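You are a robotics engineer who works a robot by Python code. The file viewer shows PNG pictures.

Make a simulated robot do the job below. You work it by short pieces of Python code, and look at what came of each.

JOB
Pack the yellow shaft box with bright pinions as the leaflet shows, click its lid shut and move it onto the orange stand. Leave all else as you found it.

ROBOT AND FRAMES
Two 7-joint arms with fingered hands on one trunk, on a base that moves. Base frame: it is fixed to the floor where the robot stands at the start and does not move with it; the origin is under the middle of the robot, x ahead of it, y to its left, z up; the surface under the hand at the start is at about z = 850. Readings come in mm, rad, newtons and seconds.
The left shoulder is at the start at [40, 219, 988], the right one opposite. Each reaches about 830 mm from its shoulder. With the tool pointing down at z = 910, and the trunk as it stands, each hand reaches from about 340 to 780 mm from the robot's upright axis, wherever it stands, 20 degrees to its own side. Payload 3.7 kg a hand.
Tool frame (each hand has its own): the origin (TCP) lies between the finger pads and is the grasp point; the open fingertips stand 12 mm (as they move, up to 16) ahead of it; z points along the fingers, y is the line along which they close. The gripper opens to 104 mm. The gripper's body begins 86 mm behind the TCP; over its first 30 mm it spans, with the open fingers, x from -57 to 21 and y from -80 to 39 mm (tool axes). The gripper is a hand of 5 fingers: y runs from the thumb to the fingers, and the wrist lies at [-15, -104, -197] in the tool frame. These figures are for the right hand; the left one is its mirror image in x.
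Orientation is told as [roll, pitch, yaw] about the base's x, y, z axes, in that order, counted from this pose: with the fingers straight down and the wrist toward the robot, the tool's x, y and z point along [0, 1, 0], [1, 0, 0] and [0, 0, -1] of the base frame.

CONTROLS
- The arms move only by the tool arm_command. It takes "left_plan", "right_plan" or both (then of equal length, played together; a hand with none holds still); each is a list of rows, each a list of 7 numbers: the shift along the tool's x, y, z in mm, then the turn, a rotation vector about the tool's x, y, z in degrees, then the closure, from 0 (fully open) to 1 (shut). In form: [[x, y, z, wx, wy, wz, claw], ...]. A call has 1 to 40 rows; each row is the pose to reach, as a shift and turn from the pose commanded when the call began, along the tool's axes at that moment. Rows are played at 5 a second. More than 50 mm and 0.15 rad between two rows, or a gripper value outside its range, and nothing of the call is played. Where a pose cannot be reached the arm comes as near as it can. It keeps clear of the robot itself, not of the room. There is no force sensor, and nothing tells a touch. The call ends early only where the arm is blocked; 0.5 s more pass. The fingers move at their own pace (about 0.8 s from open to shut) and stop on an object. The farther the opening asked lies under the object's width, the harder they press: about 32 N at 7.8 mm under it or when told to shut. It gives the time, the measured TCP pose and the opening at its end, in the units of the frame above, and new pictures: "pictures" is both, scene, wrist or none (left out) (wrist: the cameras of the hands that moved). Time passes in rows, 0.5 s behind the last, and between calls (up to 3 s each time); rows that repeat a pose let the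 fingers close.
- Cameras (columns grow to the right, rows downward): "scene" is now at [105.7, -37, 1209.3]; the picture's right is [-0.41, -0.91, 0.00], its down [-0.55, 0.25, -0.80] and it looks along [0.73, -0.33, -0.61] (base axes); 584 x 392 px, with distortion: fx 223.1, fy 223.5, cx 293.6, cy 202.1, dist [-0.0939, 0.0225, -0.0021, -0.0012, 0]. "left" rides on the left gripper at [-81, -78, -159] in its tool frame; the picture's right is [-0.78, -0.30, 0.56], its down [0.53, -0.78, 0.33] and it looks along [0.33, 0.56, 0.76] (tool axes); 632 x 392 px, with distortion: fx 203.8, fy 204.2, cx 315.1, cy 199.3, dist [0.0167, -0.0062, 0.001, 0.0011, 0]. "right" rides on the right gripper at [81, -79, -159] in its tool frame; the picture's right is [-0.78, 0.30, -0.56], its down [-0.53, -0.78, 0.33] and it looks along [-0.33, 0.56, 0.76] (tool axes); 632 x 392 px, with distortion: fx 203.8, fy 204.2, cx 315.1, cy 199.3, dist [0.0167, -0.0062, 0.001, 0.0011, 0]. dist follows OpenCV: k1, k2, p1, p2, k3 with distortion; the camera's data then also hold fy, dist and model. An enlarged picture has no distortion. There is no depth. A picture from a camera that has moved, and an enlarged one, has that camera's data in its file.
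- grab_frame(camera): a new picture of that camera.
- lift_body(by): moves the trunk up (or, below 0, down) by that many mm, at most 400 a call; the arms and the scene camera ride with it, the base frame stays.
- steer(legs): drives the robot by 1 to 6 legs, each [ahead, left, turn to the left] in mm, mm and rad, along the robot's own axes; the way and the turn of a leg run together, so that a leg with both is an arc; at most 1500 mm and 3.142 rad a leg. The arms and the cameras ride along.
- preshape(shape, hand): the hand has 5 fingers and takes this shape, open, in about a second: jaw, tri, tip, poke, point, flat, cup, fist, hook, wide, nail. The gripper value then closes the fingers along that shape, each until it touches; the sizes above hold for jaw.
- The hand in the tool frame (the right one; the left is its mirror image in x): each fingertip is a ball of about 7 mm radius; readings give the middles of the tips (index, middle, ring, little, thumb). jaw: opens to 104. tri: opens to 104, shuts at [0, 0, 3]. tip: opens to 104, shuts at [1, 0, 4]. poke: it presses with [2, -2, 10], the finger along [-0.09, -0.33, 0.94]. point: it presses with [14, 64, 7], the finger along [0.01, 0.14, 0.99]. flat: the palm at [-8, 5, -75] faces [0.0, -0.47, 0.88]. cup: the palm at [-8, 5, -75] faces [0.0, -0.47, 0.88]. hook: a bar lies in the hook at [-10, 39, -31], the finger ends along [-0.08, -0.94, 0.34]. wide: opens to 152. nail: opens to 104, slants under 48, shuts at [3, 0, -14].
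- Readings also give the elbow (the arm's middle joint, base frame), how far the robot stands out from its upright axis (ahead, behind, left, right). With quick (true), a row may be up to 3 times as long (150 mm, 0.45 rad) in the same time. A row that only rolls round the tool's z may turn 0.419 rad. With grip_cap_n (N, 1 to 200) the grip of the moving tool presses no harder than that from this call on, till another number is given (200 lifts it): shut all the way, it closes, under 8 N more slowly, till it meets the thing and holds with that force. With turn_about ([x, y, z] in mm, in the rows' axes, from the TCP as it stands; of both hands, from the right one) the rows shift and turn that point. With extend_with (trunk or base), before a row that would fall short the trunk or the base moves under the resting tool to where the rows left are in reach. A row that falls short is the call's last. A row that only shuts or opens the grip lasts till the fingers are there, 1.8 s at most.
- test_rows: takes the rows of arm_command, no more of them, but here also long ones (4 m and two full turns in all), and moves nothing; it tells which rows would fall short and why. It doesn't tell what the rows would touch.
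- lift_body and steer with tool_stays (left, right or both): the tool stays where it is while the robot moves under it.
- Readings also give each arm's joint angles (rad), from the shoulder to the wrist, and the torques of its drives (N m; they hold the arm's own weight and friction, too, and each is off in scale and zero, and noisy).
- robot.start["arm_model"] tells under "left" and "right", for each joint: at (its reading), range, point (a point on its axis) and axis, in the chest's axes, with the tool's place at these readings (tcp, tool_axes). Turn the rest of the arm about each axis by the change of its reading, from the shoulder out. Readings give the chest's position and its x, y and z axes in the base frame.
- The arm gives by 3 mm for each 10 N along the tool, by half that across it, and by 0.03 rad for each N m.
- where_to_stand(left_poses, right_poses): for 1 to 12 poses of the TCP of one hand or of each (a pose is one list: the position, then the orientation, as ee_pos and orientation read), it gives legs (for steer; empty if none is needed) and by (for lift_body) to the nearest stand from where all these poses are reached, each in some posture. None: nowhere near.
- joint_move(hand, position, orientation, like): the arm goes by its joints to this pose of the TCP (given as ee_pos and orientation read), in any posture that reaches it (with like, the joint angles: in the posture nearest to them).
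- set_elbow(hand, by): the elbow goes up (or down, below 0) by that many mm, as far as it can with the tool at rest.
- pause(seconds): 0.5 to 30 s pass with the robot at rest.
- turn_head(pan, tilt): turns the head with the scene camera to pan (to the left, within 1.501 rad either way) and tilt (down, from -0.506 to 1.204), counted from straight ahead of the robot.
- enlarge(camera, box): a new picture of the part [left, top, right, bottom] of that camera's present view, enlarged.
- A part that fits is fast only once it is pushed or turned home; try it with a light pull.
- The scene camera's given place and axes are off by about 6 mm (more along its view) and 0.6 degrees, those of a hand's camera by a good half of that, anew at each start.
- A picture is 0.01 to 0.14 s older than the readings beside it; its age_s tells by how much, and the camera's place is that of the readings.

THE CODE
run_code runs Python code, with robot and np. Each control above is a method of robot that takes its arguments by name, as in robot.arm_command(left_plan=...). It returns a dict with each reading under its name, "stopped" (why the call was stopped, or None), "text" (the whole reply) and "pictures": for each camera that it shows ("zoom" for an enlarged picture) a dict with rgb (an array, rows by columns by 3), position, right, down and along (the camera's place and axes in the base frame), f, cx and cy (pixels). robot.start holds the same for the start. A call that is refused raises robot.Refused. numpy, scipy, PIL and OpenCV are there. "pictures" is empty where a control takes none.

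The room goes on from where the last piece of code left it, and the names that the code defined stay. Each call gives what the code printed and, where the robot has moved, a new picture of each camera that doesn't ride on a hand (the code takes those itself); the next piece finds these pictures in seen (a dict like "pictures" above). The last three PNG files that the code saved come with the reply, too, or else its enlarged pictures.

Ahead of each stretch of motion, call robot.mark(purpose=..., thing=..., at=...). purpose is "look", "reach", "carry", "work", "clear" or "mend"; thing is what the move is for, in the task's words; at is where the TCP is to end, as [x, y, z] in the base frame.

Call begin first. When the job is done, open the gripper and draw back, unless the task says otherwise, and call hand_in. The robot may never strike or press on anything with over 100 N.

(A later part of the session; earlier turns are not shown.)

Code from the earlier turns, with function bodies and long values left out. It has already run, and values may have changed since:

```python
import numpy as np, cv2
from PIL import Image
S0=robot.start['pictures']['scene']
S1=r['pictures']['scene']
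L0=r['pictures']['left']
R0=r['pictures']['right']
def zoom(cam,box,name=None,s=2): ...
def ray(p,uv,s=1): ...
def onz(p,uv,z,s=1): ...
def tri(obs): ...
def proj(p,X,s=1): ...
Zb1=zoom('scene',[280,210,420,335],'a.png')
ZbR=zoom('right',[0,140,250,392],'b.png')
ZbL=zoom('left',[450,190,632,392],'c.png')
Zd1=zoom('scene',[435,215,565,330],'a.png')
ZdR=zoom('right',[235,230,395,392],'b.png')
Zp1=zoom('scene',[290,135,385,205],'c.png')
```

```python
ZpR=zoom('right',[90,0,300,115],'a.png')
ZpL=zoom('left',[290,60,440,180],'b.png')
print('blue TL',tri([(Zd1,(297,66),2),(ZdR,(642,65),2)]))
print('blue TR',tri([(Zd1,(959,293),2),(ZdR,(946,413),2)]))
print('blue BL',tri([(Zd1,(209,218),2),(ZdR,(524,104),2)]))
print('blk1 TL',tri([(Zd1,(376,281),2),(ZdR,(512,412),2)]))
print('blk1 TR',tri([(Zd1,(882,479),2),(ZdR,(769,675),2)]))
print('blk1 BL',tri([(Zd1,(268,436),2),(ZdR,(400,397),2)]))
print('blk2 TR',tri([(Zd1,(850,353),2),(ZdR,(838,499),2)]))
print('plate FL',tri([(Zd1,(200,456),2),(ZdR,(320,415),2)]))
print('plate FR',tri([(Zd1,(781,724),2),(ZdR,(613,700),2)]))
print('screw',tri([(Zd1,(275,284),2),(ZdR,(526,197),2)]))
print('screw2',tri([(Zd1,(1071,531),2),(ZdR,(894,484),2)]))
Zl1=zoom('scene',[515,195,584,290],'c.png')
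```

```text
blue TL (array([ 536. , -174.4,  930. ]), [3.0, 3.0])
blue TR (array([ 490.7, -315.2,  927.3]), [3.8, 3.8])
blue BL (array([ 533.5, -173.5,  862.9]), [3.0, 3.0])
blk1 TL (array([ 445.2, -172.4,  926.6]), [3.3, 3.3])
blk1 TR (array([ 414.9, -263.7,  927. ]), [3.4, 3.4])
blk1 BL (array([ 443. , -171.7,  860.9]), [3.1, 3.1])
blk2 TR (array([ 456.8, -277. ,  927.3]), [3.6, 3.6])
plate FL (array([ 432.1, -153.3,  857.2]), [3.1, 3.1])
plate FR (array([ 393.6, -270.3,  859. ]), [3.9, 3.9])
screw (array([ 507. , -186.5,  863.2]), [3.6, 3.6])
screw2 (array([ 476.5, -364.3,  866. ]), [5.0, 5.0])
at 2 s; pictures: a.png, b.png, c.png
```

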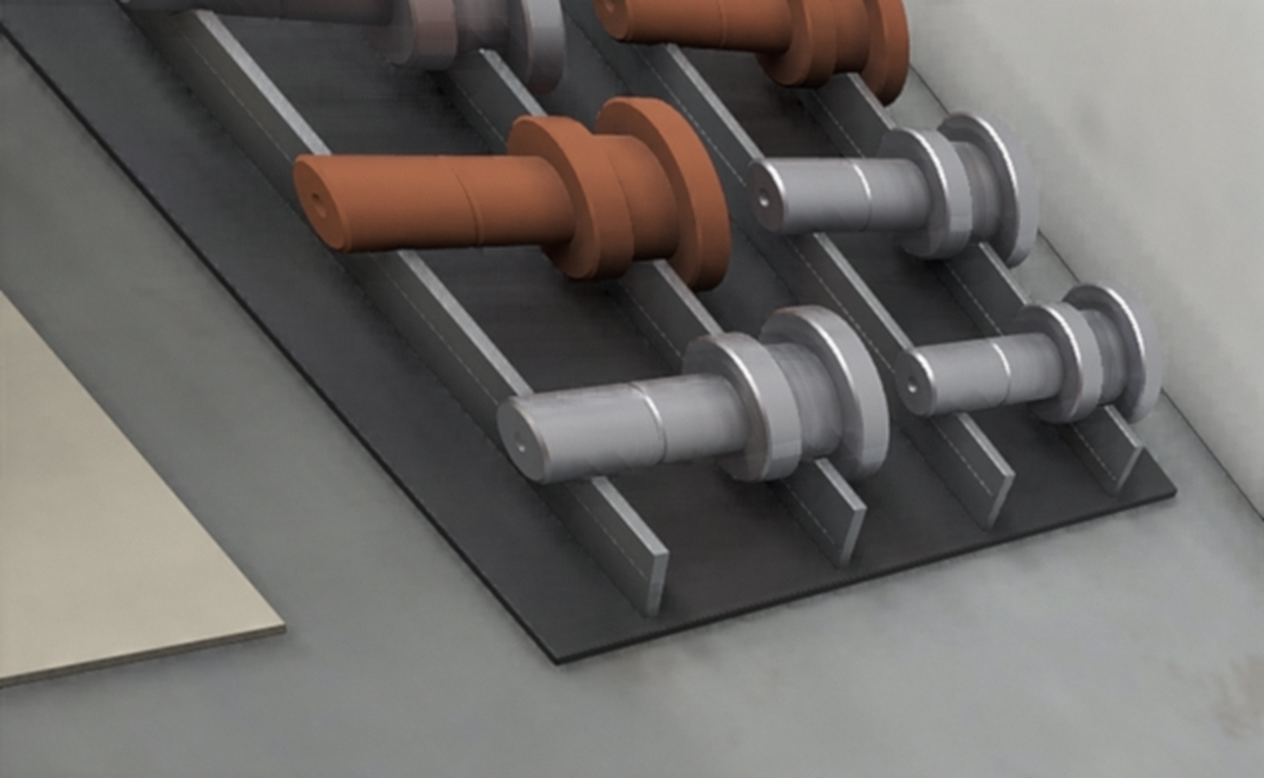

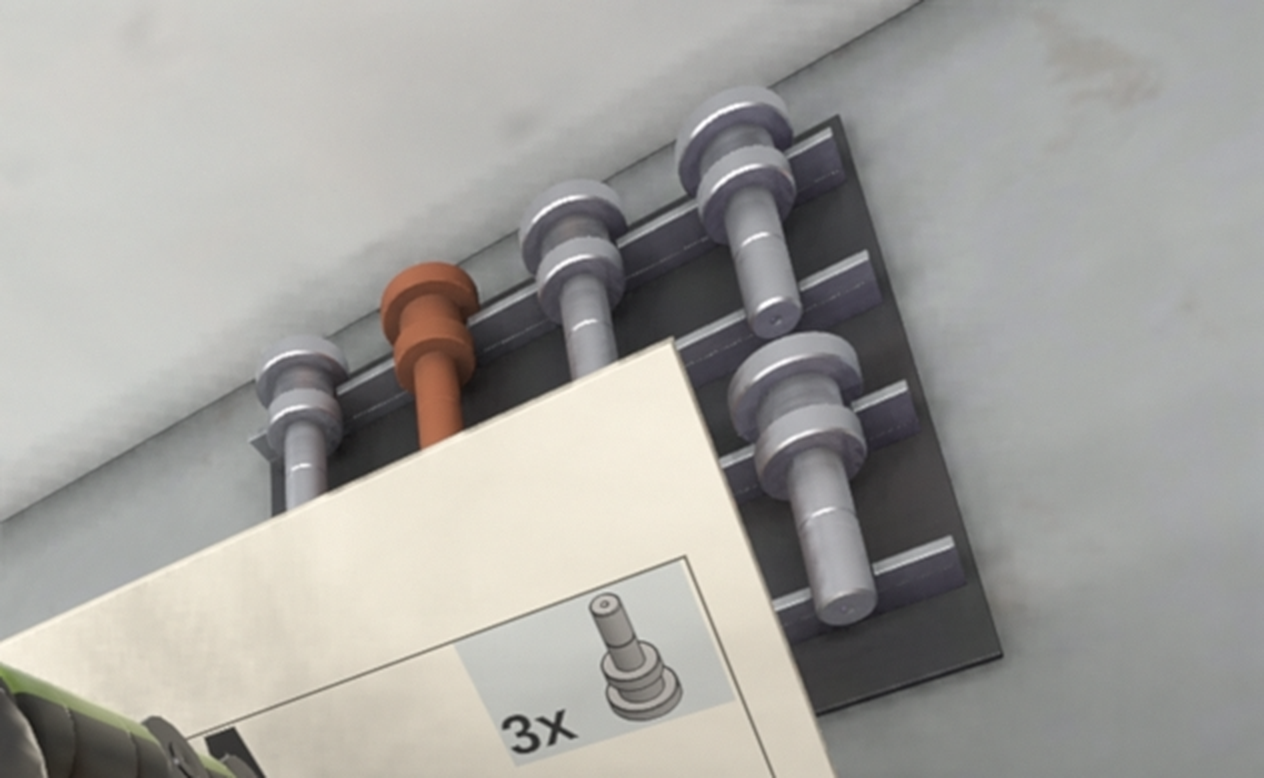

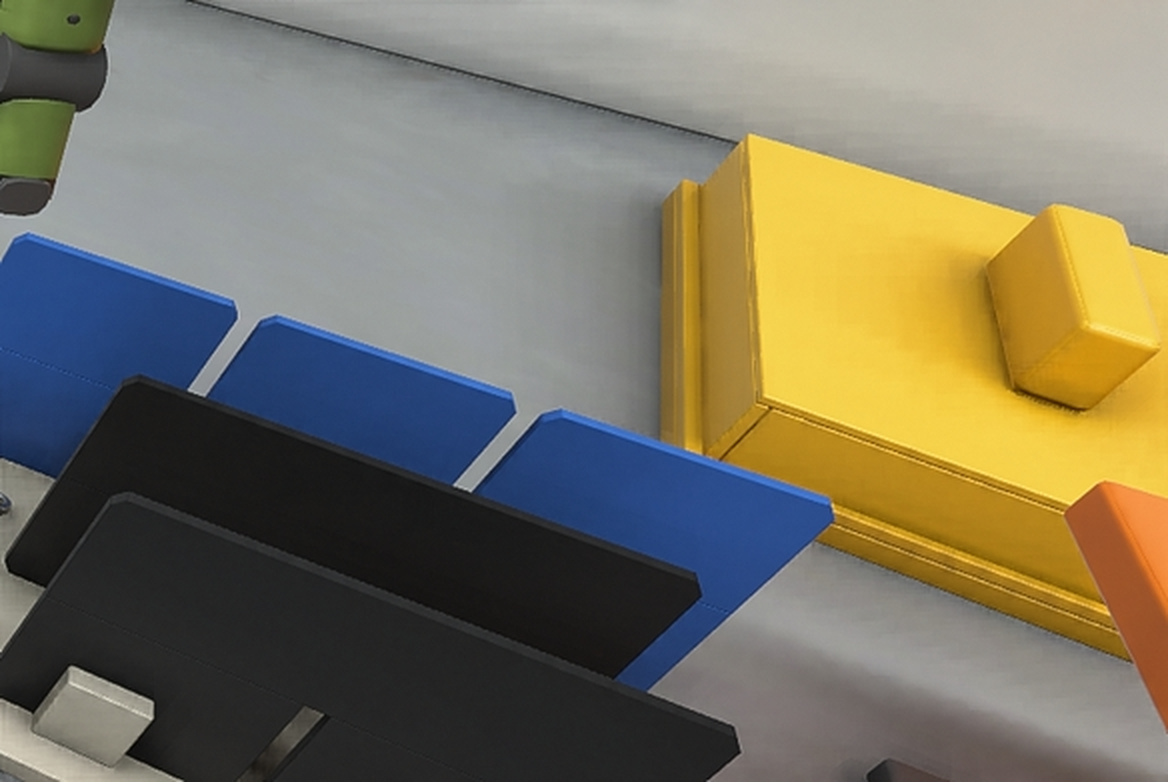

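```python
from scipy.spatial.transform import Rotation as Rot
from scipy.optimize import least_squares
for p in [S0,S1,Zb1,Zd1,Zp1,Zl1]: p['cam']='scene'
for p in [R0,ZbR,ZdR,ZpR]: p['cam']='right'
for p in [L0,ZbL,ZpL]: p['cam']='left'
OBS={
'boxBL':[(Zb1,(416,59)),(ZbR,(38,74)),(ZbL,(711,200))],
'boxBR':[(Zb1,(897,274)),(ZbR,(546,541))],
'boxFL':[(Zb1,(223,241)),(ZbL,(888,612))],
'boxFLb':[(Zb1,(226,413)),(ZbL,(808,555))],
'matFL':[(Zb1,(50,443)),(ZbL,(716,699))],
'matBL':[(ZbR,(266,37)),(ZbL,(523,152))],
'matBR':[(Zb1,(1124,479)),(ZbR,(785,537)),(Zd1,(148,459)),(ZdR,(262,415))],
'blueTL':[(Zd1,(297,66)),(ZdR,(642,65))],
'blueTR':[(Zd1,(959,293)),(ZdR,(946,413))],
'blueBL':[(Zd1,(209,218)),(ZdR,(524,104))],
'k1TL':[(Zd1,(376,281)),(ZdR,(512,412))],
'k1TR':[(Zd1,(882,479)),(ZdR,(769,675))],
'k1BL':[(Zd1,(268,436)),(ZdR,(400,397))],
'k2TR':[(Zd1,(850,353)),(ZdR,(838,499))],
'plFL':[(Zd1,(200,456)),(ZdR,(320,415))],
'plFR':[(Zd1,(781,724)),(ZdR,(613,700))],
'screw':[(Zd1,(275,284)),(ZdR,(526,197))],
'screw2':[(Zd1,(1071,531)),(ZdR,(894,484))],
'F1tip':[(Zp1,(531,573)),(ZpR,(521,445)),(ZpL,(843,608))],
'B1tip':[(ZpR,(912,386)),(ZpL,(775,319))],
'rackFR':[(Zp1,(613,734)),(ZpR,(557,660)),(ZpL,(1002,654))],
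'rackBR':[(Zp1,(996,379)),(ZpR,(1176,491)),(ZpL,(838,115))],
'rail1':[(Zp1,(667,598)),(ZpR,(660,553)),(ZpL,(951,540))],
'rail2':[(Zp1,(777,503)),(ZpR,(859,509)),(ZpL,(904,384))],
'rail3':[(Zp1,(867,421)),(ZpR,(1009,476)),(ZpL,(866,253))],
'rail4':[(Zp1,(955,347)),(ZpR,(1138,447)),(ZpL,(829,130))],
'F2tip':[(Zp1,(326,498)),(ZpR,(319,205))],
'B2tip':[(Zp1,(553,346)),(ZpR,(765,198))],
'B3tip':[(Zp1,(376,289)),(ZpR,(608,8))],
'leafR':[(Zb1,(135,191)),(ZbL,(455,389))],
}
CAL={c:np.zeros(6) for c in ['scene','left','right']}
def cor(p,cal=None):
    cal=cal or CAL; c=cal[p['cam']]
    M=np.c_[p['right'],p['down'],p['along']]
    u,_,vt=np.linalg.svd(M);M=u@vt
    q=dict(p); q['position']=np.array(p['position'])+M@c[:3]
    M2=M@Rot.from_rotvec(np.radians(c[3:])).as_matrix()
    q['right'],q['down'],q['along']=M2.T
    return q
def bundle(extra=None):
    names=list(OBS); X0=np.array([tri([(cor(p),uv,2) for p,uv in OBS[n]])[0] for n in names])
    cams=['scene','left','right']
    sig=np.array([[4,4,6,.45,.45,.45],[2.2,2.2,3,.25,.25,.25],[2.2,2.2,3,.25,.25,.25]])
    def f(x):
        cal={c:x[6*i:6*i+6] for i,c in enumerate(cams)}
        X=x[18:].reshape(-1,3); res=[(x[:18]/sig.ravel())]
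        cache={}
        for n,Xi in zip(names,X):
            for p,uv in OBS[n]:
                if id(p) not in cache: cache[id(p)]=cor(p,cal)
                q=cache[id(p)]
                dist=np.linalg.norm(Xi-q['position'])
                e=(proj(q,Xi,2)[0]-uv)/(2*q['f'])*dist
                res.append(e/0.6)
        if extra: res.append(extra(dict(zip(names,X)),cal))
        return np.concatenate(res)
    s=least_squares(f,np.r_[np.concatenate([CAL[c] for c in cams]),X0.ravel()],loss='soft_l1',f_scale=2)
    for i,c in enumerate(cams): CAL[c]=s.x[6*i:6*i+6]
    return dict(zip(names,s.x[18:].reshape(-1,3))),s
def ex(P,cal):
    z=[P[k][2] for k in ['matFL','matBL','matBR']]
    return np.array([z[0]-z[1],z[1]-z[2],P['boxBL'][2]-P['boxBR'][2],P['boxBL'][2]-P['boxFL'][2],P['rackFR'][2]-P['rackBR'][2],(P['rackFR'][2]-z[0])/2,P['blueTL'][2]-P['blueTR'][2]])/0.6
P,s=bundle(ex)
print({k:np.round(v,2).tolist() for k,v in CAL.items()},s.cost)
for n in P: print(n,P[n],tri([(cor(p),uv,2) for p,uv in OBS[n]])[1])
```

```text
{'scene': [2.81, -4.81, 5.28, -0.68, -0.43, 0.92], 'left': [-1.61, -0.62, -2.56, 0.31, -0.07, 0.12], 'right': [-2.11, 2.59, 2.28, 0.08, 0.16, -0.42]} 24.477377003057686
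boxBL [456.8  93.6 932.3] [0.3, 0.4, 0.2]
boxBR [406.9 -54.1 932.5] [0.5, 0.5]
boxFL [358.3 127.  932.3] [0.1, 0.1]
boxFLb [358.7 127.3 851.4] [0.3, 0.3]
matFL [330.5 176.6 850.5] [0.3, 0.3]
matBL [510.  118.3 850.6] [0.2, 0.2]
matBR [ 426.9 -138.8  850.6] [0.4, 0.3, 0.1, 0.3]
blueTL [ 538.  -175.3  921.9] [0.1, 0.1]
blueTR [ 490.9 -314.3  921.7] [0.3, 0.3]
blueBL [ 535.1 -174.1  854.1] [0.3, 0.3]
k1TL [ 445.1 -171.6  922.3] [0.3, 0.3]
k1TR [ 415.  -262.4  922.9] [0.1, 0.1]
k1BL [ 443.  -171.2  855.4] [0.3, 0.3]
k2TR [ 457.  -276.1  922.2] [0.1, 0.1]
plFL [ 432.  -152.8  852. ] [0.2, 0.2]
plFR [ 393.9 -270.1  853.6] [0.0, 0.0]
screw [ 508.1 -187.1  855.3] [0.2, 0.2]
screw2 [ 477.8 -366.   858.1] [0.3, 0.3]
F1tip [682.8 117.7 876.3] [0.1, 0.3, 0.3]
B1tip [800.1  76.2 877.2] [0.1, 0.1]
rackFR [653.7  87.9 850.3] [0.4, 0.6, 0.3]
rackBR [893.4   5.6 850.4] [0.1, 0.2, 0.2]
rail1 [682.4  81.9 875.5] [0.3, 0.1, 0.2]
rail2 [743.8  61.  874.8] [0.3, 0.1, 0.2]
rail3 [801.1  41.2 874.8] [0.4, 0.4, 0.0]
rail4 [862.6  20.3 873.9] [0.2, 0.2, 0.2]
F2tip [703.7 180.2 877.4] [0.2, 0.2]
B2tip [824.9 139.9 875. ] [0.6, 0.6]
B3tip [843.4 201.1 875.9] [0.7, 0.7]
leafR [438.5 194.7 853.3] [0.5, 0.5]
at 2 s; pictures: none, as the robot has not moved
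```

```python
import json
print(json.dumps(robot.start['arm_model'],default=lambda a:np.array(a).tolist()))
TH=np.radians(-18.6)
U=np.array([np.cos(TH),np.sin(TH),0]);V=np.array([-np.sin(TH),np.cos(TH),0]);Z=np.array([0,0,1.])
B=np.c_[U,V,Z]
def tb(X): return np.array(X)@B
def fb(X): return np.array(X)@B.T
for n in P: print(n,tb(P[n]))
Zlf=zoom('scene',[175,80,345,250],'a.png');Zlf['cam']='scene'
```

```text
{"left": {"at": [1.81008, 0.64822, -0.81891, 1.49575, 1.17635, -2.01184, 0.6339], "range": [[-1.15192, 2.96706], [-0.40143, 2.56563], [-2.56563, 2.56563], [0.03491, 2.51327], [-2.86234, 2.86234], [-2.00713, 2.00713], [-3.00197, 3.00197]], "point": [[38.2, 150.3, 0.7], [38.2, 218.8, 0.7], [111.8, 276.2, 18.9], [289.0, 398.6, 76.5], [334.3, 361.3, 152.3], [398.5, 254.7, 307.7], [431.7, 254.6, 263.9]], "axis": [[0.0, -1.0, -0.0004], [-0.2388, -0.0003, 0.9711], [-0.7741, -0.6037, -0.1906], [0.5748, -0.5442, -0.6111], [-0.3224, 0.5357, -0.7804], [-0.4734, -0.8052, -0.3572], [-0.6037, 0.0013, 0.7972]], "slides": [false, false, false, false, false, false, false], "tcp": [503.4, 239.4, 110.7], "tool_axes": [[0.0014, 1.0, -0.0005], [1.0, -0.0014, 0.0024], [0.0024, -0.0005, -1.0]]}, "right": {"at": [1.75859, 0.57229, -1.10148, 1.74236, -1.92335, 1.82579, -2.10818], "range": [[-1.15192, 2.96706], [-0.40143, 2.56563], [-2.56563, 2.56563], [0.03491, 2.51327], [-2.86234, 2.86234], [-2.00713, 2.00713], [-3.00197, 3.00197]], "point": [[38.2, -151.0, 0.6], [38.2, -219.5, 0.6], [116.7, -271.0, 15.6], [307.8, -376.3, 61.5], [348.1, -306.5, 113.3], [396.4, -141.1, 213.0], [429.6, -141.0, 169.2]], "axis": [[0.0, -1.0, -0.0004], [0.1885, 0.0003, -0.9821], [0.8256, -0.5416, 0.1583], [-0.4086, -0.3805, 0.8296], [0.2424, 0.8311, 0.5005], [-0.6847, 0.512, -0.5187], [0.604, 0.0003, -0.797]],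 "slides": [false, false, false, false, false, false, false], "tcp": [501.4, -126.0, 16.0], "tool_axes": [[0.0, 1.0, 0.0004], [1.0, 0.0, 0.0027], [0.0027, 0.0004, -1.0]]}}
boxBL [403.1 234.4 932.3]
boxBR [402.9  78.5 932.5]
boxFL [299.  234.6 932.3]
boxFLb [299.4 235.  851.4]
matFL [257.  272.8 850.5]
matBL [445.7 274.8 850.6]
matBR [448.9   4.6 850.6]
blueTL [565.8   5.5 921.9]
blueTR [ 565.5 -141.3  921.7]
blueBL [562.7   5.6 854.1]
k1TL [476.6 -20.7 922.3]
k1TR [ 477.  -116.3  922.9]
k1BL [474.4 -21.  855.4]
k2TR [ 521.2 -115.9  922.2]
plFL [458.1  -7.  852. ]
plFR [ 459.4 -130.4  853.6]
screw [541.2 -15.3 855.3]
screw2 [ 569.6 -194.5  858.1]
F1tip [609.6 329.4 876.3]
B1tip [734.  327.4 877.2]
rackFR [591.5 291.8 850.3]
rackBR [845.  290.3 850.4]
rail1 [620.6 295.3 875.5]
rail2 [685.5 295.1 874.8]
rail3 [746.1 294.6 874.8]
rail4 [811.1 294.4 873.9]
F2tip [609.4 395.2 877.4]
B2tip [737.2 395.7 875. ]
B3tip [735.2 459.6 875.9]
leafR [353.5 324.4 853.3]
at 2 s; pictures: a.png
```

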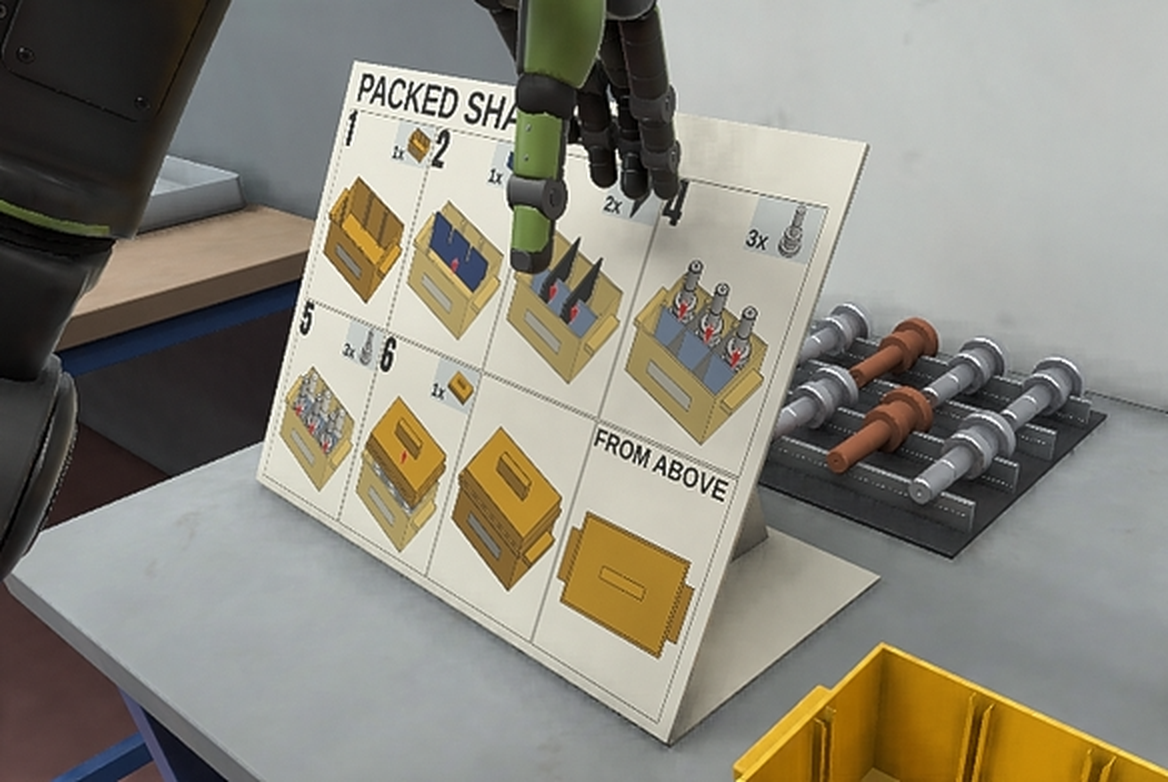

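```python
def T(obs): 
    X,e=tri([(cor(p),uv,2) for p,uv in obs]); return tb(X),e
def oz(p,uv,z,s=2): return tb(onz(cor(p),uv,z,s))
def opl(p,uv,ax,val,s=2):
    o,d=ray(cor(p),uv,s);o=tb(o);d=tb(d); return o+d*(val-o[ax])/d[ax]
print('leaf TR',T([(Zlf,(866,143)),(ZpL,(672,339))]))
print('leaf BL',oz(Zlf,(257,482),851),'base back',oz(Zlf,(880,576),851))
print('leaf TL',opl(Zlf,(354,61),0,430))
print('table corner',oz(Zlf,(5,582),849),oz(Zlf,(300,775),849))
print('wall',oz(Zp1,(1000,335),849),oz(Zp1,(1160,378),849),oz(Zl1,(200,4),849),oz(Zl1,(730,141),849))
def draw(p,segs,name,s=2,col=(255,0,0)):
    im=cv2.resize(p['rgb'],None,fx=s,fy=s,interpolation=cv2.INTER_CUBIC).copy(); q=cor(p)
    for sg in segs:
        uv=proj(q,fb(np.array(sg,float)),s)
        if len(uv)==1: cv2.circle(im,tuple(int(round(a*16)) for a in uv[0]),40,col,1,cv2.LINE_AA,4)
        else: cv2.polylines(im,[np.round(uv*16).astype(np.int32)],False,col,1,cv2.LINE_AA,4)
    Image.fromarray(im).save(name)
def circ(c,ax,r):
    ax=np.array(ax,float);ax/=np.linalg.norm(ax);a=np.cross(ax,[0.1,0.9,0.3]);a/=np.linalg.norm(a);b=np.cross(ax,a)
    t=np.linspace(0,2*np.pi,48);return np.array(c)+r*(np.outer(np.cos(t),a)+np.outer(np.sin(t),b))
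PROF=[(0,9),(29,9),(58,9),(58,17),(68,17),(86,20),(96,20)]
def pin(tip,ax): return [circ(np.array(tip)+np.array(ax)*l,ax,r) for l,r in PROF]
sg=pin([609.6,329.4,876.3],[1,0,0])+pin([609.4,395.2,877],[1,0,0])+pin([734,327.4,877],[1,0,0])
draw(ZpR,sg,'a.png',col=(0,255,0));draw(ZpL,sg,'b.png',col=(0,255,0));draw(Zp1,sg,'c.png',col=(0,255,0))
```

```text
leaf TR (array([ 500.7,  316.3, 1114.9]), [0.5, 0.5])
leaf BL [369.4 747.4 851. ] base back [544.8 317.5 851. ]
leaf TL [ 430.   595.2 1135.4]
table corner [203.9 762.9 849. ] [228.3 459.2 849. ]
wall [880.7 302.7 849. ] [880.3 248.9 849. ] [881.9 -48.8 849. ] [ 884.4 -195.7  849. ]
at 2 s; pictures: a.png, b.png, c.png
```

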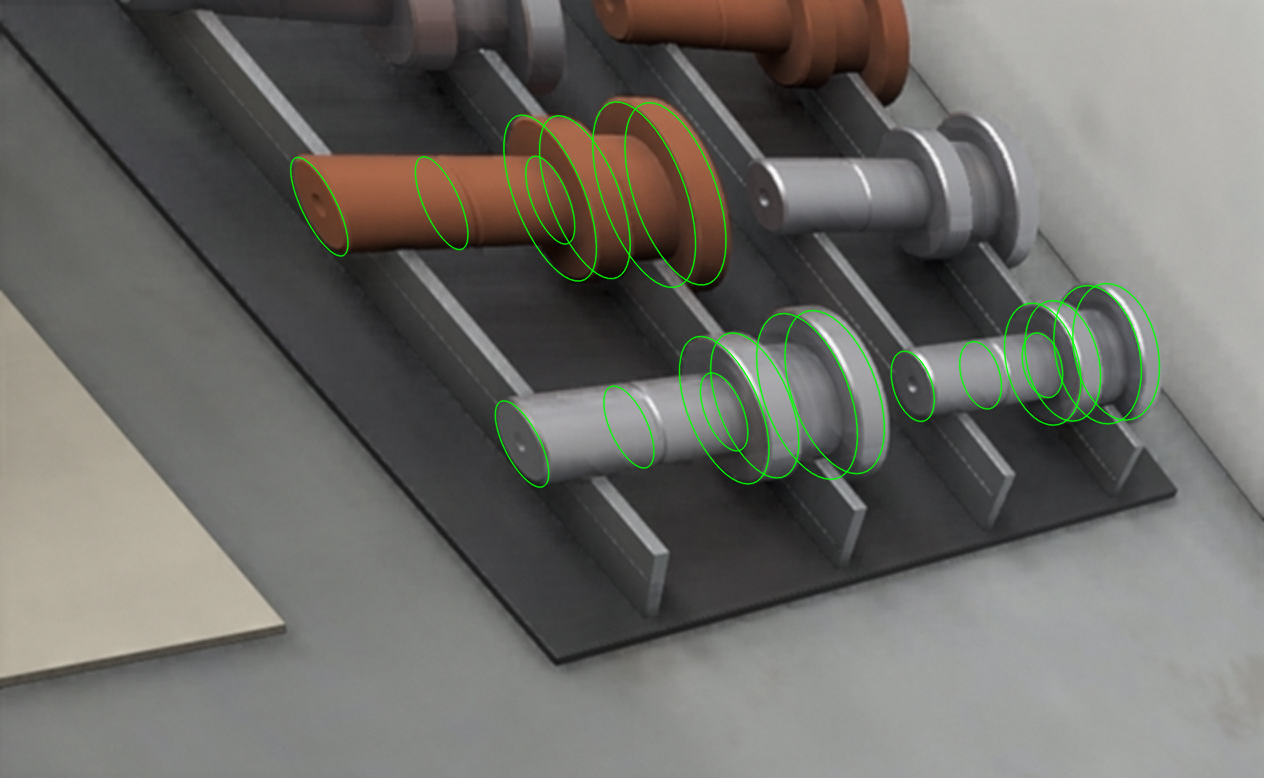

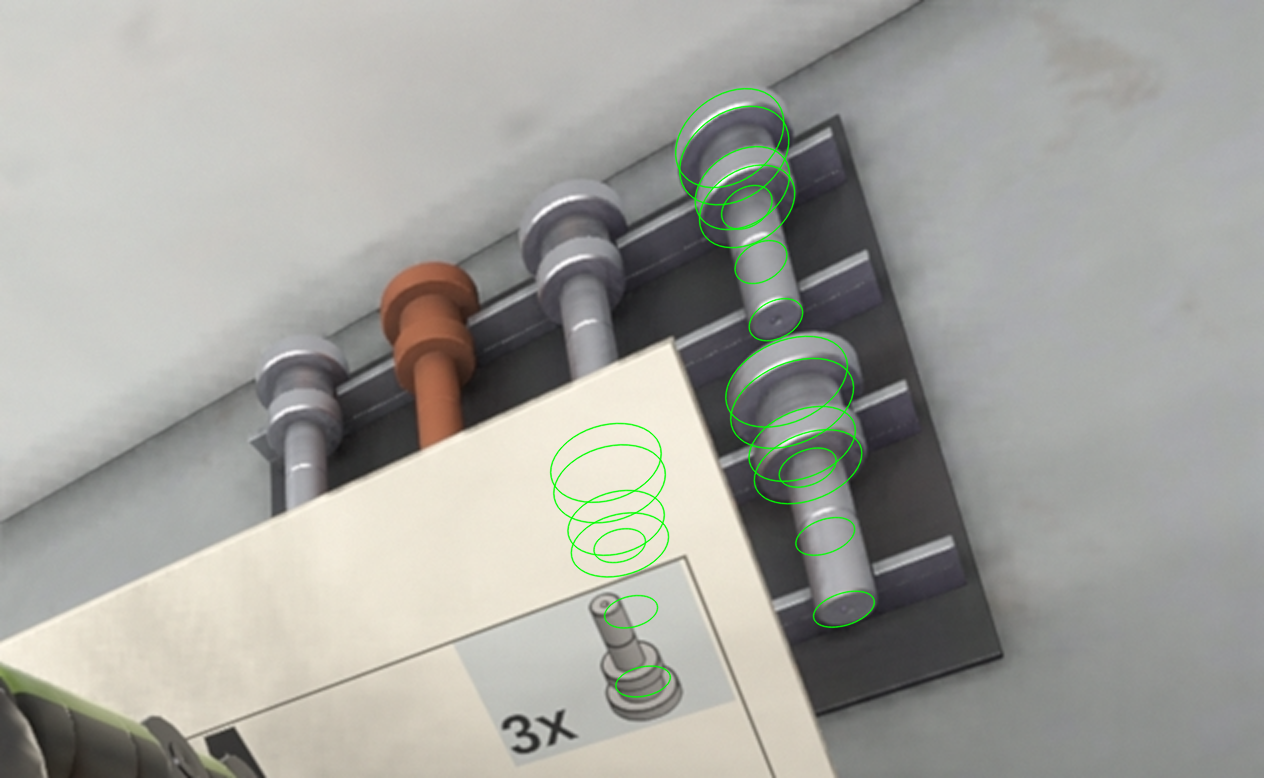

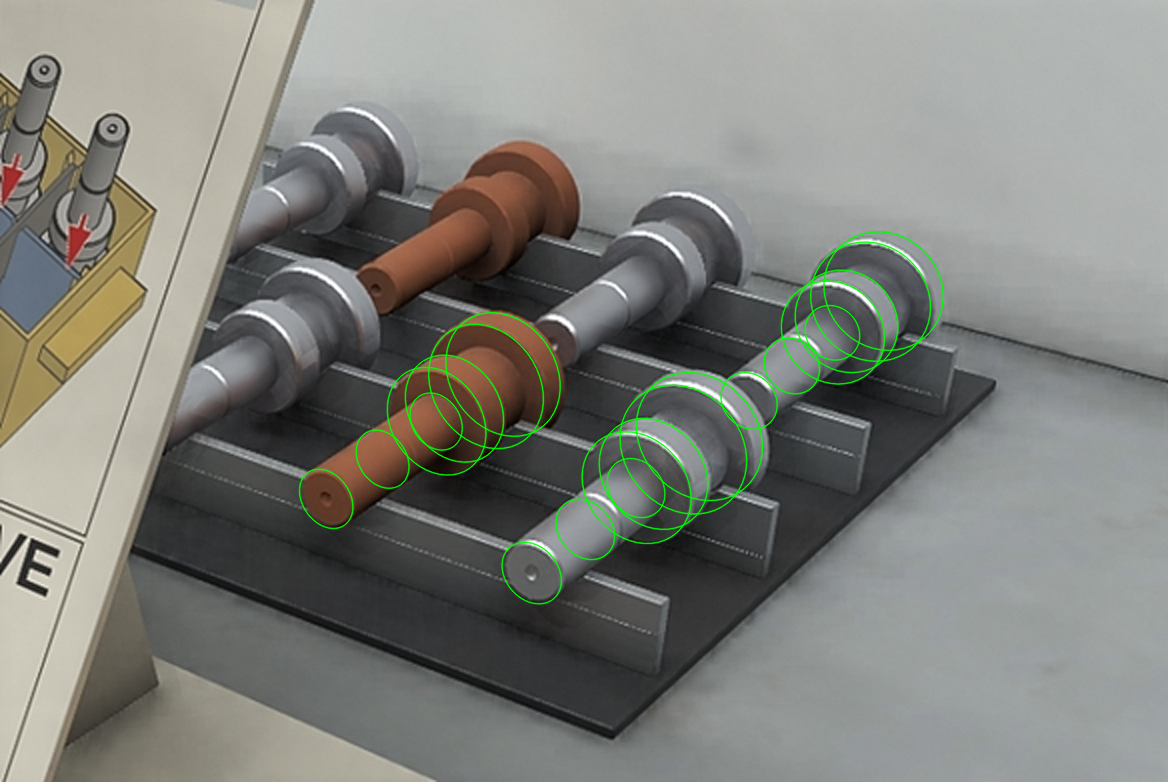

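```python
def zoom(cam,box,name=None,s=2):
    r=robot.enlarge(camera=cam,box=[int(b) for b in box]); p=r['pictures']['zoom']; p['cam']=cam
    if name:
        im=Image.fromarray(p['rgb']); im.resize((im.width*s,im.height*s),Image.LANCZOS).save(name)
    return p
def zat(cam,ref,Xb,half,name=None):
    uv=proj(ref,fb(Xb))[0]; H,W=ref['rgb'].shape[:2]
    hw=half;hh=half*H/W
    l=np.clip(uv[0]-hw,0,W-2*hw);t=np.clip(uv[1]-hh,0,H-2*hh)
    return zoom(cam,[l,t,l+2*hw,t+2*hh],name)
Zg1=zat('scene',S1,[390,170,915],42,'a.png')
Zg2=zat('right',R0,[365,95,920],70,'b.png')
Zg3=zat('left',L0,[351,200,925],70,'c.png')
print('gusset',T([(Zp1,(157,683)),(R0,(163,90))]), oz(R0,(0,101),851))
```

```text
gusset (array([536.8, 399.8, 852. ]), [0.4, 0.4]) [465.4 404.9 851. ]
at 2 s; pictures: a.png, b.png, c.png
```

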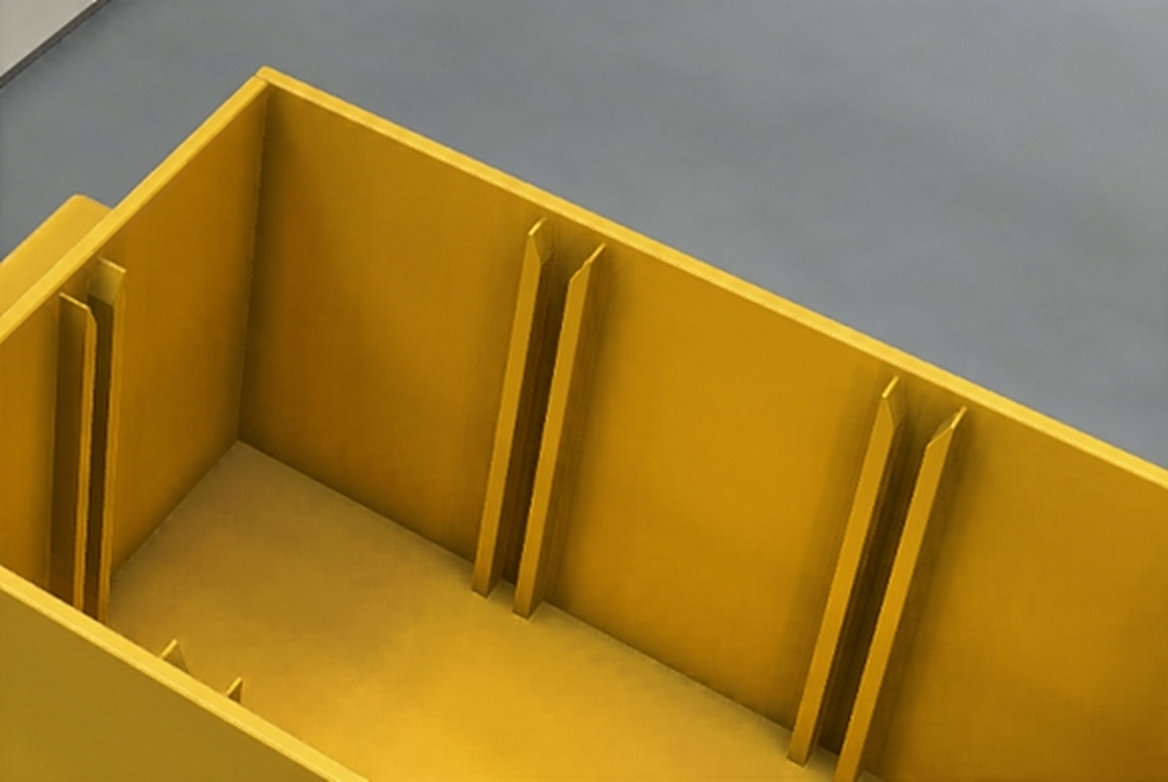

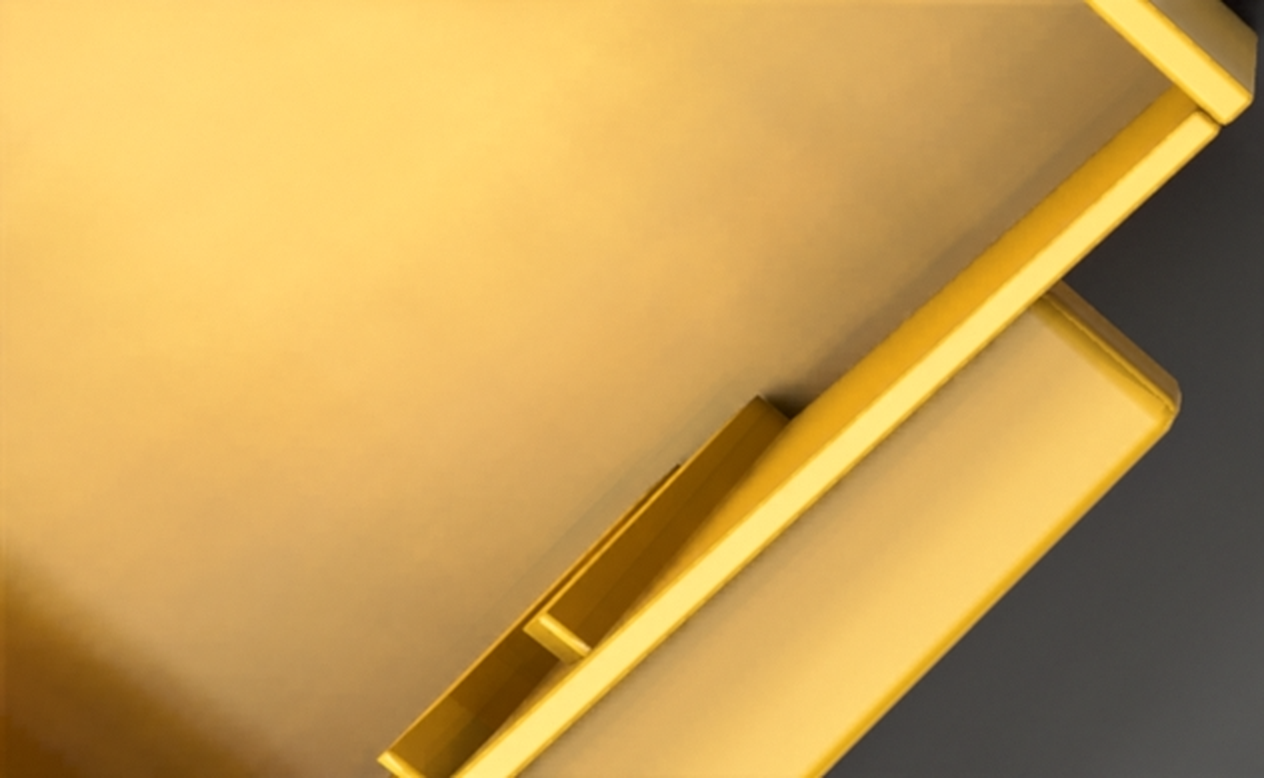

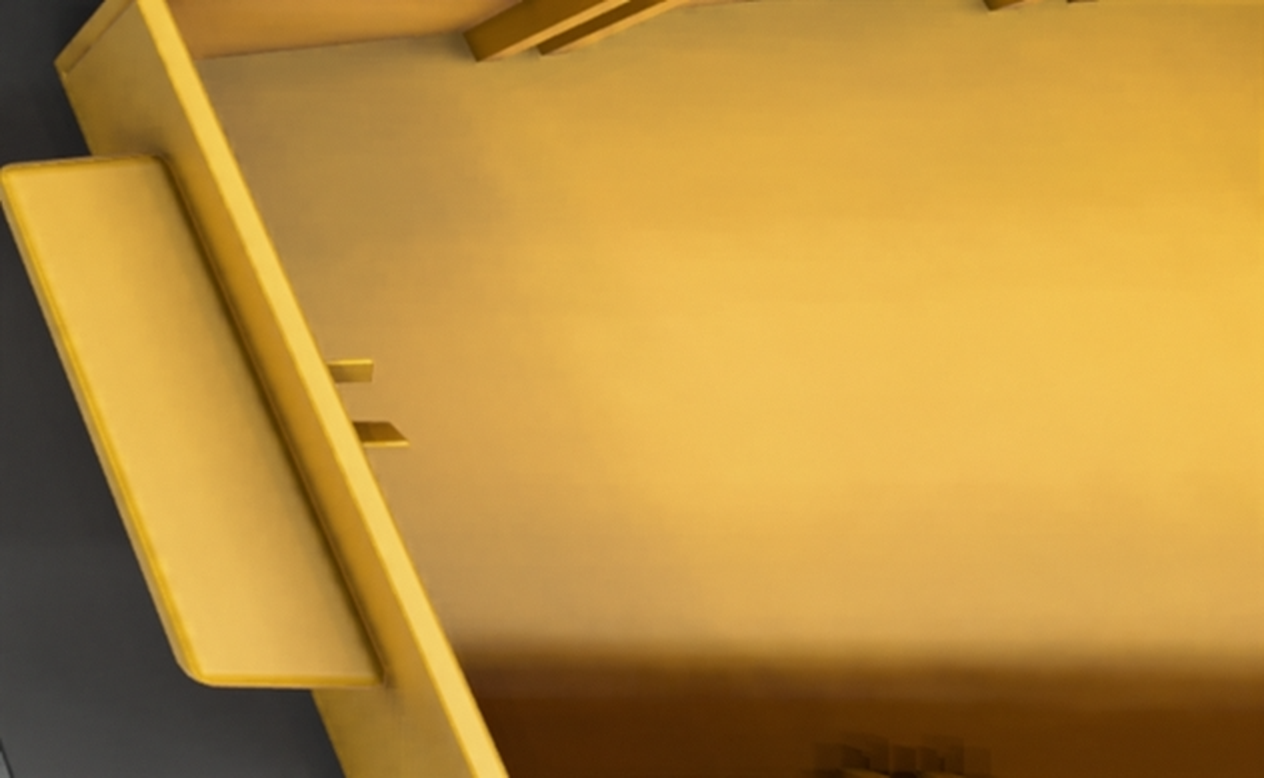

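```python
for uv in [(536,226),(597,250),(889,387),(959,415)]: print(opl(Zg1,uv,0,394))
for uv in [(124,269),(87,306)]: print(opl(Zg1,uv,1,225.6))
print('left guide',T([(Zg1,(124,269)),(Zg3,(373,361))]),T([(Zg1,(87,306)),(Zg3,(408,443))]))
RD=np.array([[0,1,0],[1,0,0],[0,0,-1.]])
def Rof(o): return Rot.from_euler('xyz',o).as_matrix()@RD
def oof(R): return Rot.from_matrix(R@RD.T).as_euler('xyz')
ST=dict(robot.start); ST.update({k:v for k,v in robot.grab_frame(camera='scene').items() if k!='pictures'})
def upd(r):
    ST.update({k:v for k,v in r.items() if k!='pictures'})
    for c,p in r.get('pictures',{}).items(): p['cam']=c
    return r
def pose(h):  # bench frame
    return tb(ST[h+'_ee_pos']), B.T@Rof(ST[h+'_orientation'])
def Rdown(yaw): return Rot.from_euler('z',yaw,degrees=True).as_matrix()@RD
def rx(a): return Rot.from_euler('x',a,degrees=True).as_matrix()
def ry(a): return Rot.from_euler('y',a,degrees=True).as_matrix()
def rz(a): return Rot.from_euler('z',a,degrees=True).as_matrix()
GR={'left':0.,'right':0.}
def gw(w): return float(np.clip(1-w/104,0,1))
def path(h,wps,v=38,w=0.125,start=None,n=None,rnd=0.5):
    """wps: list of (pos,R,grip) in the bench frame, None keeps; corners are rounded; eased ends"""
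    p0,R0_=start[:2] if start else pose(h); g0=start[2] if start else GR[h]
    Ps=[np.array(p0,float)];Rs=[R0_];Gs=[g0]
    for p,R,g in wps:
        Ps.append(Ps[-1] if p is None else np.array(p,float));Rs.append(Rs[-1] if R is None else R);Gs.append(Gs[-1] if g is None else g)
    L=[max(np.linalg.norm(Ps[i+1]-Ps[i])/v,Rot.from_matrix(Rs[i].T@Rs[i+1]).magnitude()/w,0.3) for i in range(len(wps))]
    S=np.r_[0,np.cumsum(L)]
    from scipy.spatial.transform import Slerp
    sl=Slerp(S,Rot.from_matrix(np.array(Rs)));Pa=np.array(Ps)
    def ev(s):
        hw=min(rnd,s,S[-1]-s); ss=np.clip(s+np.linspace(-hw,hw,7),0,S[-1])
        return np.array([np.interp(ss,S,Pa[:,k]).mean() for k in range(3)]), sl(ss).mean().as_matrix(), float(np.interp(s,S,Gs))
    n=n or int(np.ceil(S[-1]+1.5))
    sp=np.minimum(1,np.minimum((np.arange(n)+1)/2.2,(n-np.arange(n))/2.8)); t=np.cumsum(sp)/sp.sum()*S[-1]
    return [ev(min(s,S[-1])) for s in t]
def rows(h,tr):
    p0,R0_=pose(h)
    return [[*map(float,R0_.T@(p-p0)),*map(float,Rot.from_matrix(R0_.T@R).as_rotvec(degrees=True)),float(g)] for p,R,g in tr]
def show(h):
    p,R=pose(h); print(h,'pos',p,'x',np.round(R[:,0],3).tolist(),'z',np.round(R[:,2],3).tolist(),'w',ST[h+'_grip_width'],'elbow',tb(ST[h+'_elbow']),'q',np.round(ST[h+'_joint angles'],2).tolist())
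def play(left=None,right=None,**kw):
    a={}
    n=max(len(left or []),len(right or []))
    for h,tr in (('left',left),('right',right)):
        if tr: tr=list(tr)+[tr[-1]]*(n-len(tr)); a[h+'_plan']=rows(h,tr)
    r=upd(robot.arm_command(**a,**kw))
    for h,tr in (('left',left),('right',right)):
        if tr: GR[h]=tr[-1][2]; show(h); print('   err',np.round(pose(h)[0]-tr[-1][0],1),np.round(Rot.from_matrix(pose(h)[1]@tr[-1][1].T).as_rotvec(degrees=True),1))
    if r['stopped']: print('STOPPED',r['stopped'])
    return r
def test(left=None,right=None):
    a={h+'_plan':rows(h,tr) for h,tr in (('left',left),('right',right)) if tr}
    r=robot.test_rows(**a); return r['text']
def mark(pu,th,Xb): robot.mark(purpose=pu,thing=th,at=[round(float(a)) for a in fb(Xb)])
print(test(right=[(np.array(p),Rdown(y),0.5) for p,y in [([564,-68,960],0),([564,-68,914],0),([564,-68,1020],0),([351,156,1020],0),([351,156,914],0),([351,156,1020],90),([327,181,914],90),([327,131,914],90)]]))
```

```text
[394.  184.9 933.8]
[394.  175.8 934.5]
[394.  134.6 934. ]
[394.  125.5 934.7]
[353.1 225.6 933.2]
[344.2 225.6 933.1]
left guide (array([355.6, 227.3, 930.3]), [0.2, 0.2]) (array([346.7, 227.4, 930.1]), [0.2, 0.2])
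every row is in reach
right fingertips at the last pose, as now bent (base frame): [[364.0, 76.0, 911.0], [380.0, 72.0, 910.0], [396.0, 66.0, 914.0], [410.0, 60.0, 933.0], [332.0, -36.0, 912.0]]
at 2 s; pictures: scene
```

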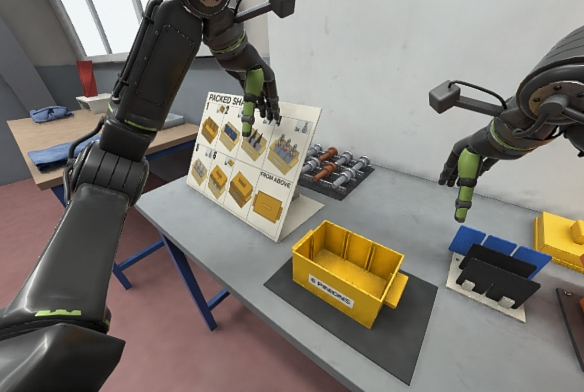

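```python
mark('reach','blue long divider',[564,-66,914])
r=upd(robot.preshape(shape='tri',hand='right')); print(r['right_fingertips'])
tr=path('right',[([564,-66,985],Rdown(0),gw(40)),([564,-66,955],None,gw(32))])
r=play(right=tr,pictures='wrist'); print(r['right_fingertips'])
R1=r['pictures']['right']
Image.fromarray(R1['rgb']).resize((1264,784),Image.LANCZOS).save('a.png')
ZR1=zat('right',R1,[564,-66,915],130,'b.png')
ZS1=zat('scene',S1,[564,-66,930],70,'c.png')
```

```text
[[9.1, 57.9, 2.6], [-9.5, 59.1, 4.1], [-25.3, -7.3, -52.4], [-36.8, -9.0, -57.4], [-0.9, -59.5, 1.9]]
right pos [564.5 -66.6 955.7] x [0.003, 1.0, 0.0] z [0.005, -0.0, -1.0] w 30.5 elbow [ 386.5 -340.4 1039.4] q [1.77, 0.86, -1.27, 1.84, -1.96, 1.77, -1.96]
   err [ 0.5 -0.6  0.7] [-0.  -0.3 -0.2]
[[8.8, 22.9, 4.7], [-9.1, 22.5, 3.8], [-24.8, -7.1, -55.8], [-35.8, -7.9, -62.0], [-0.1, -23.9, 2.9]]
at 5 s; pictures: scene, a.png, b.png, c.png
```

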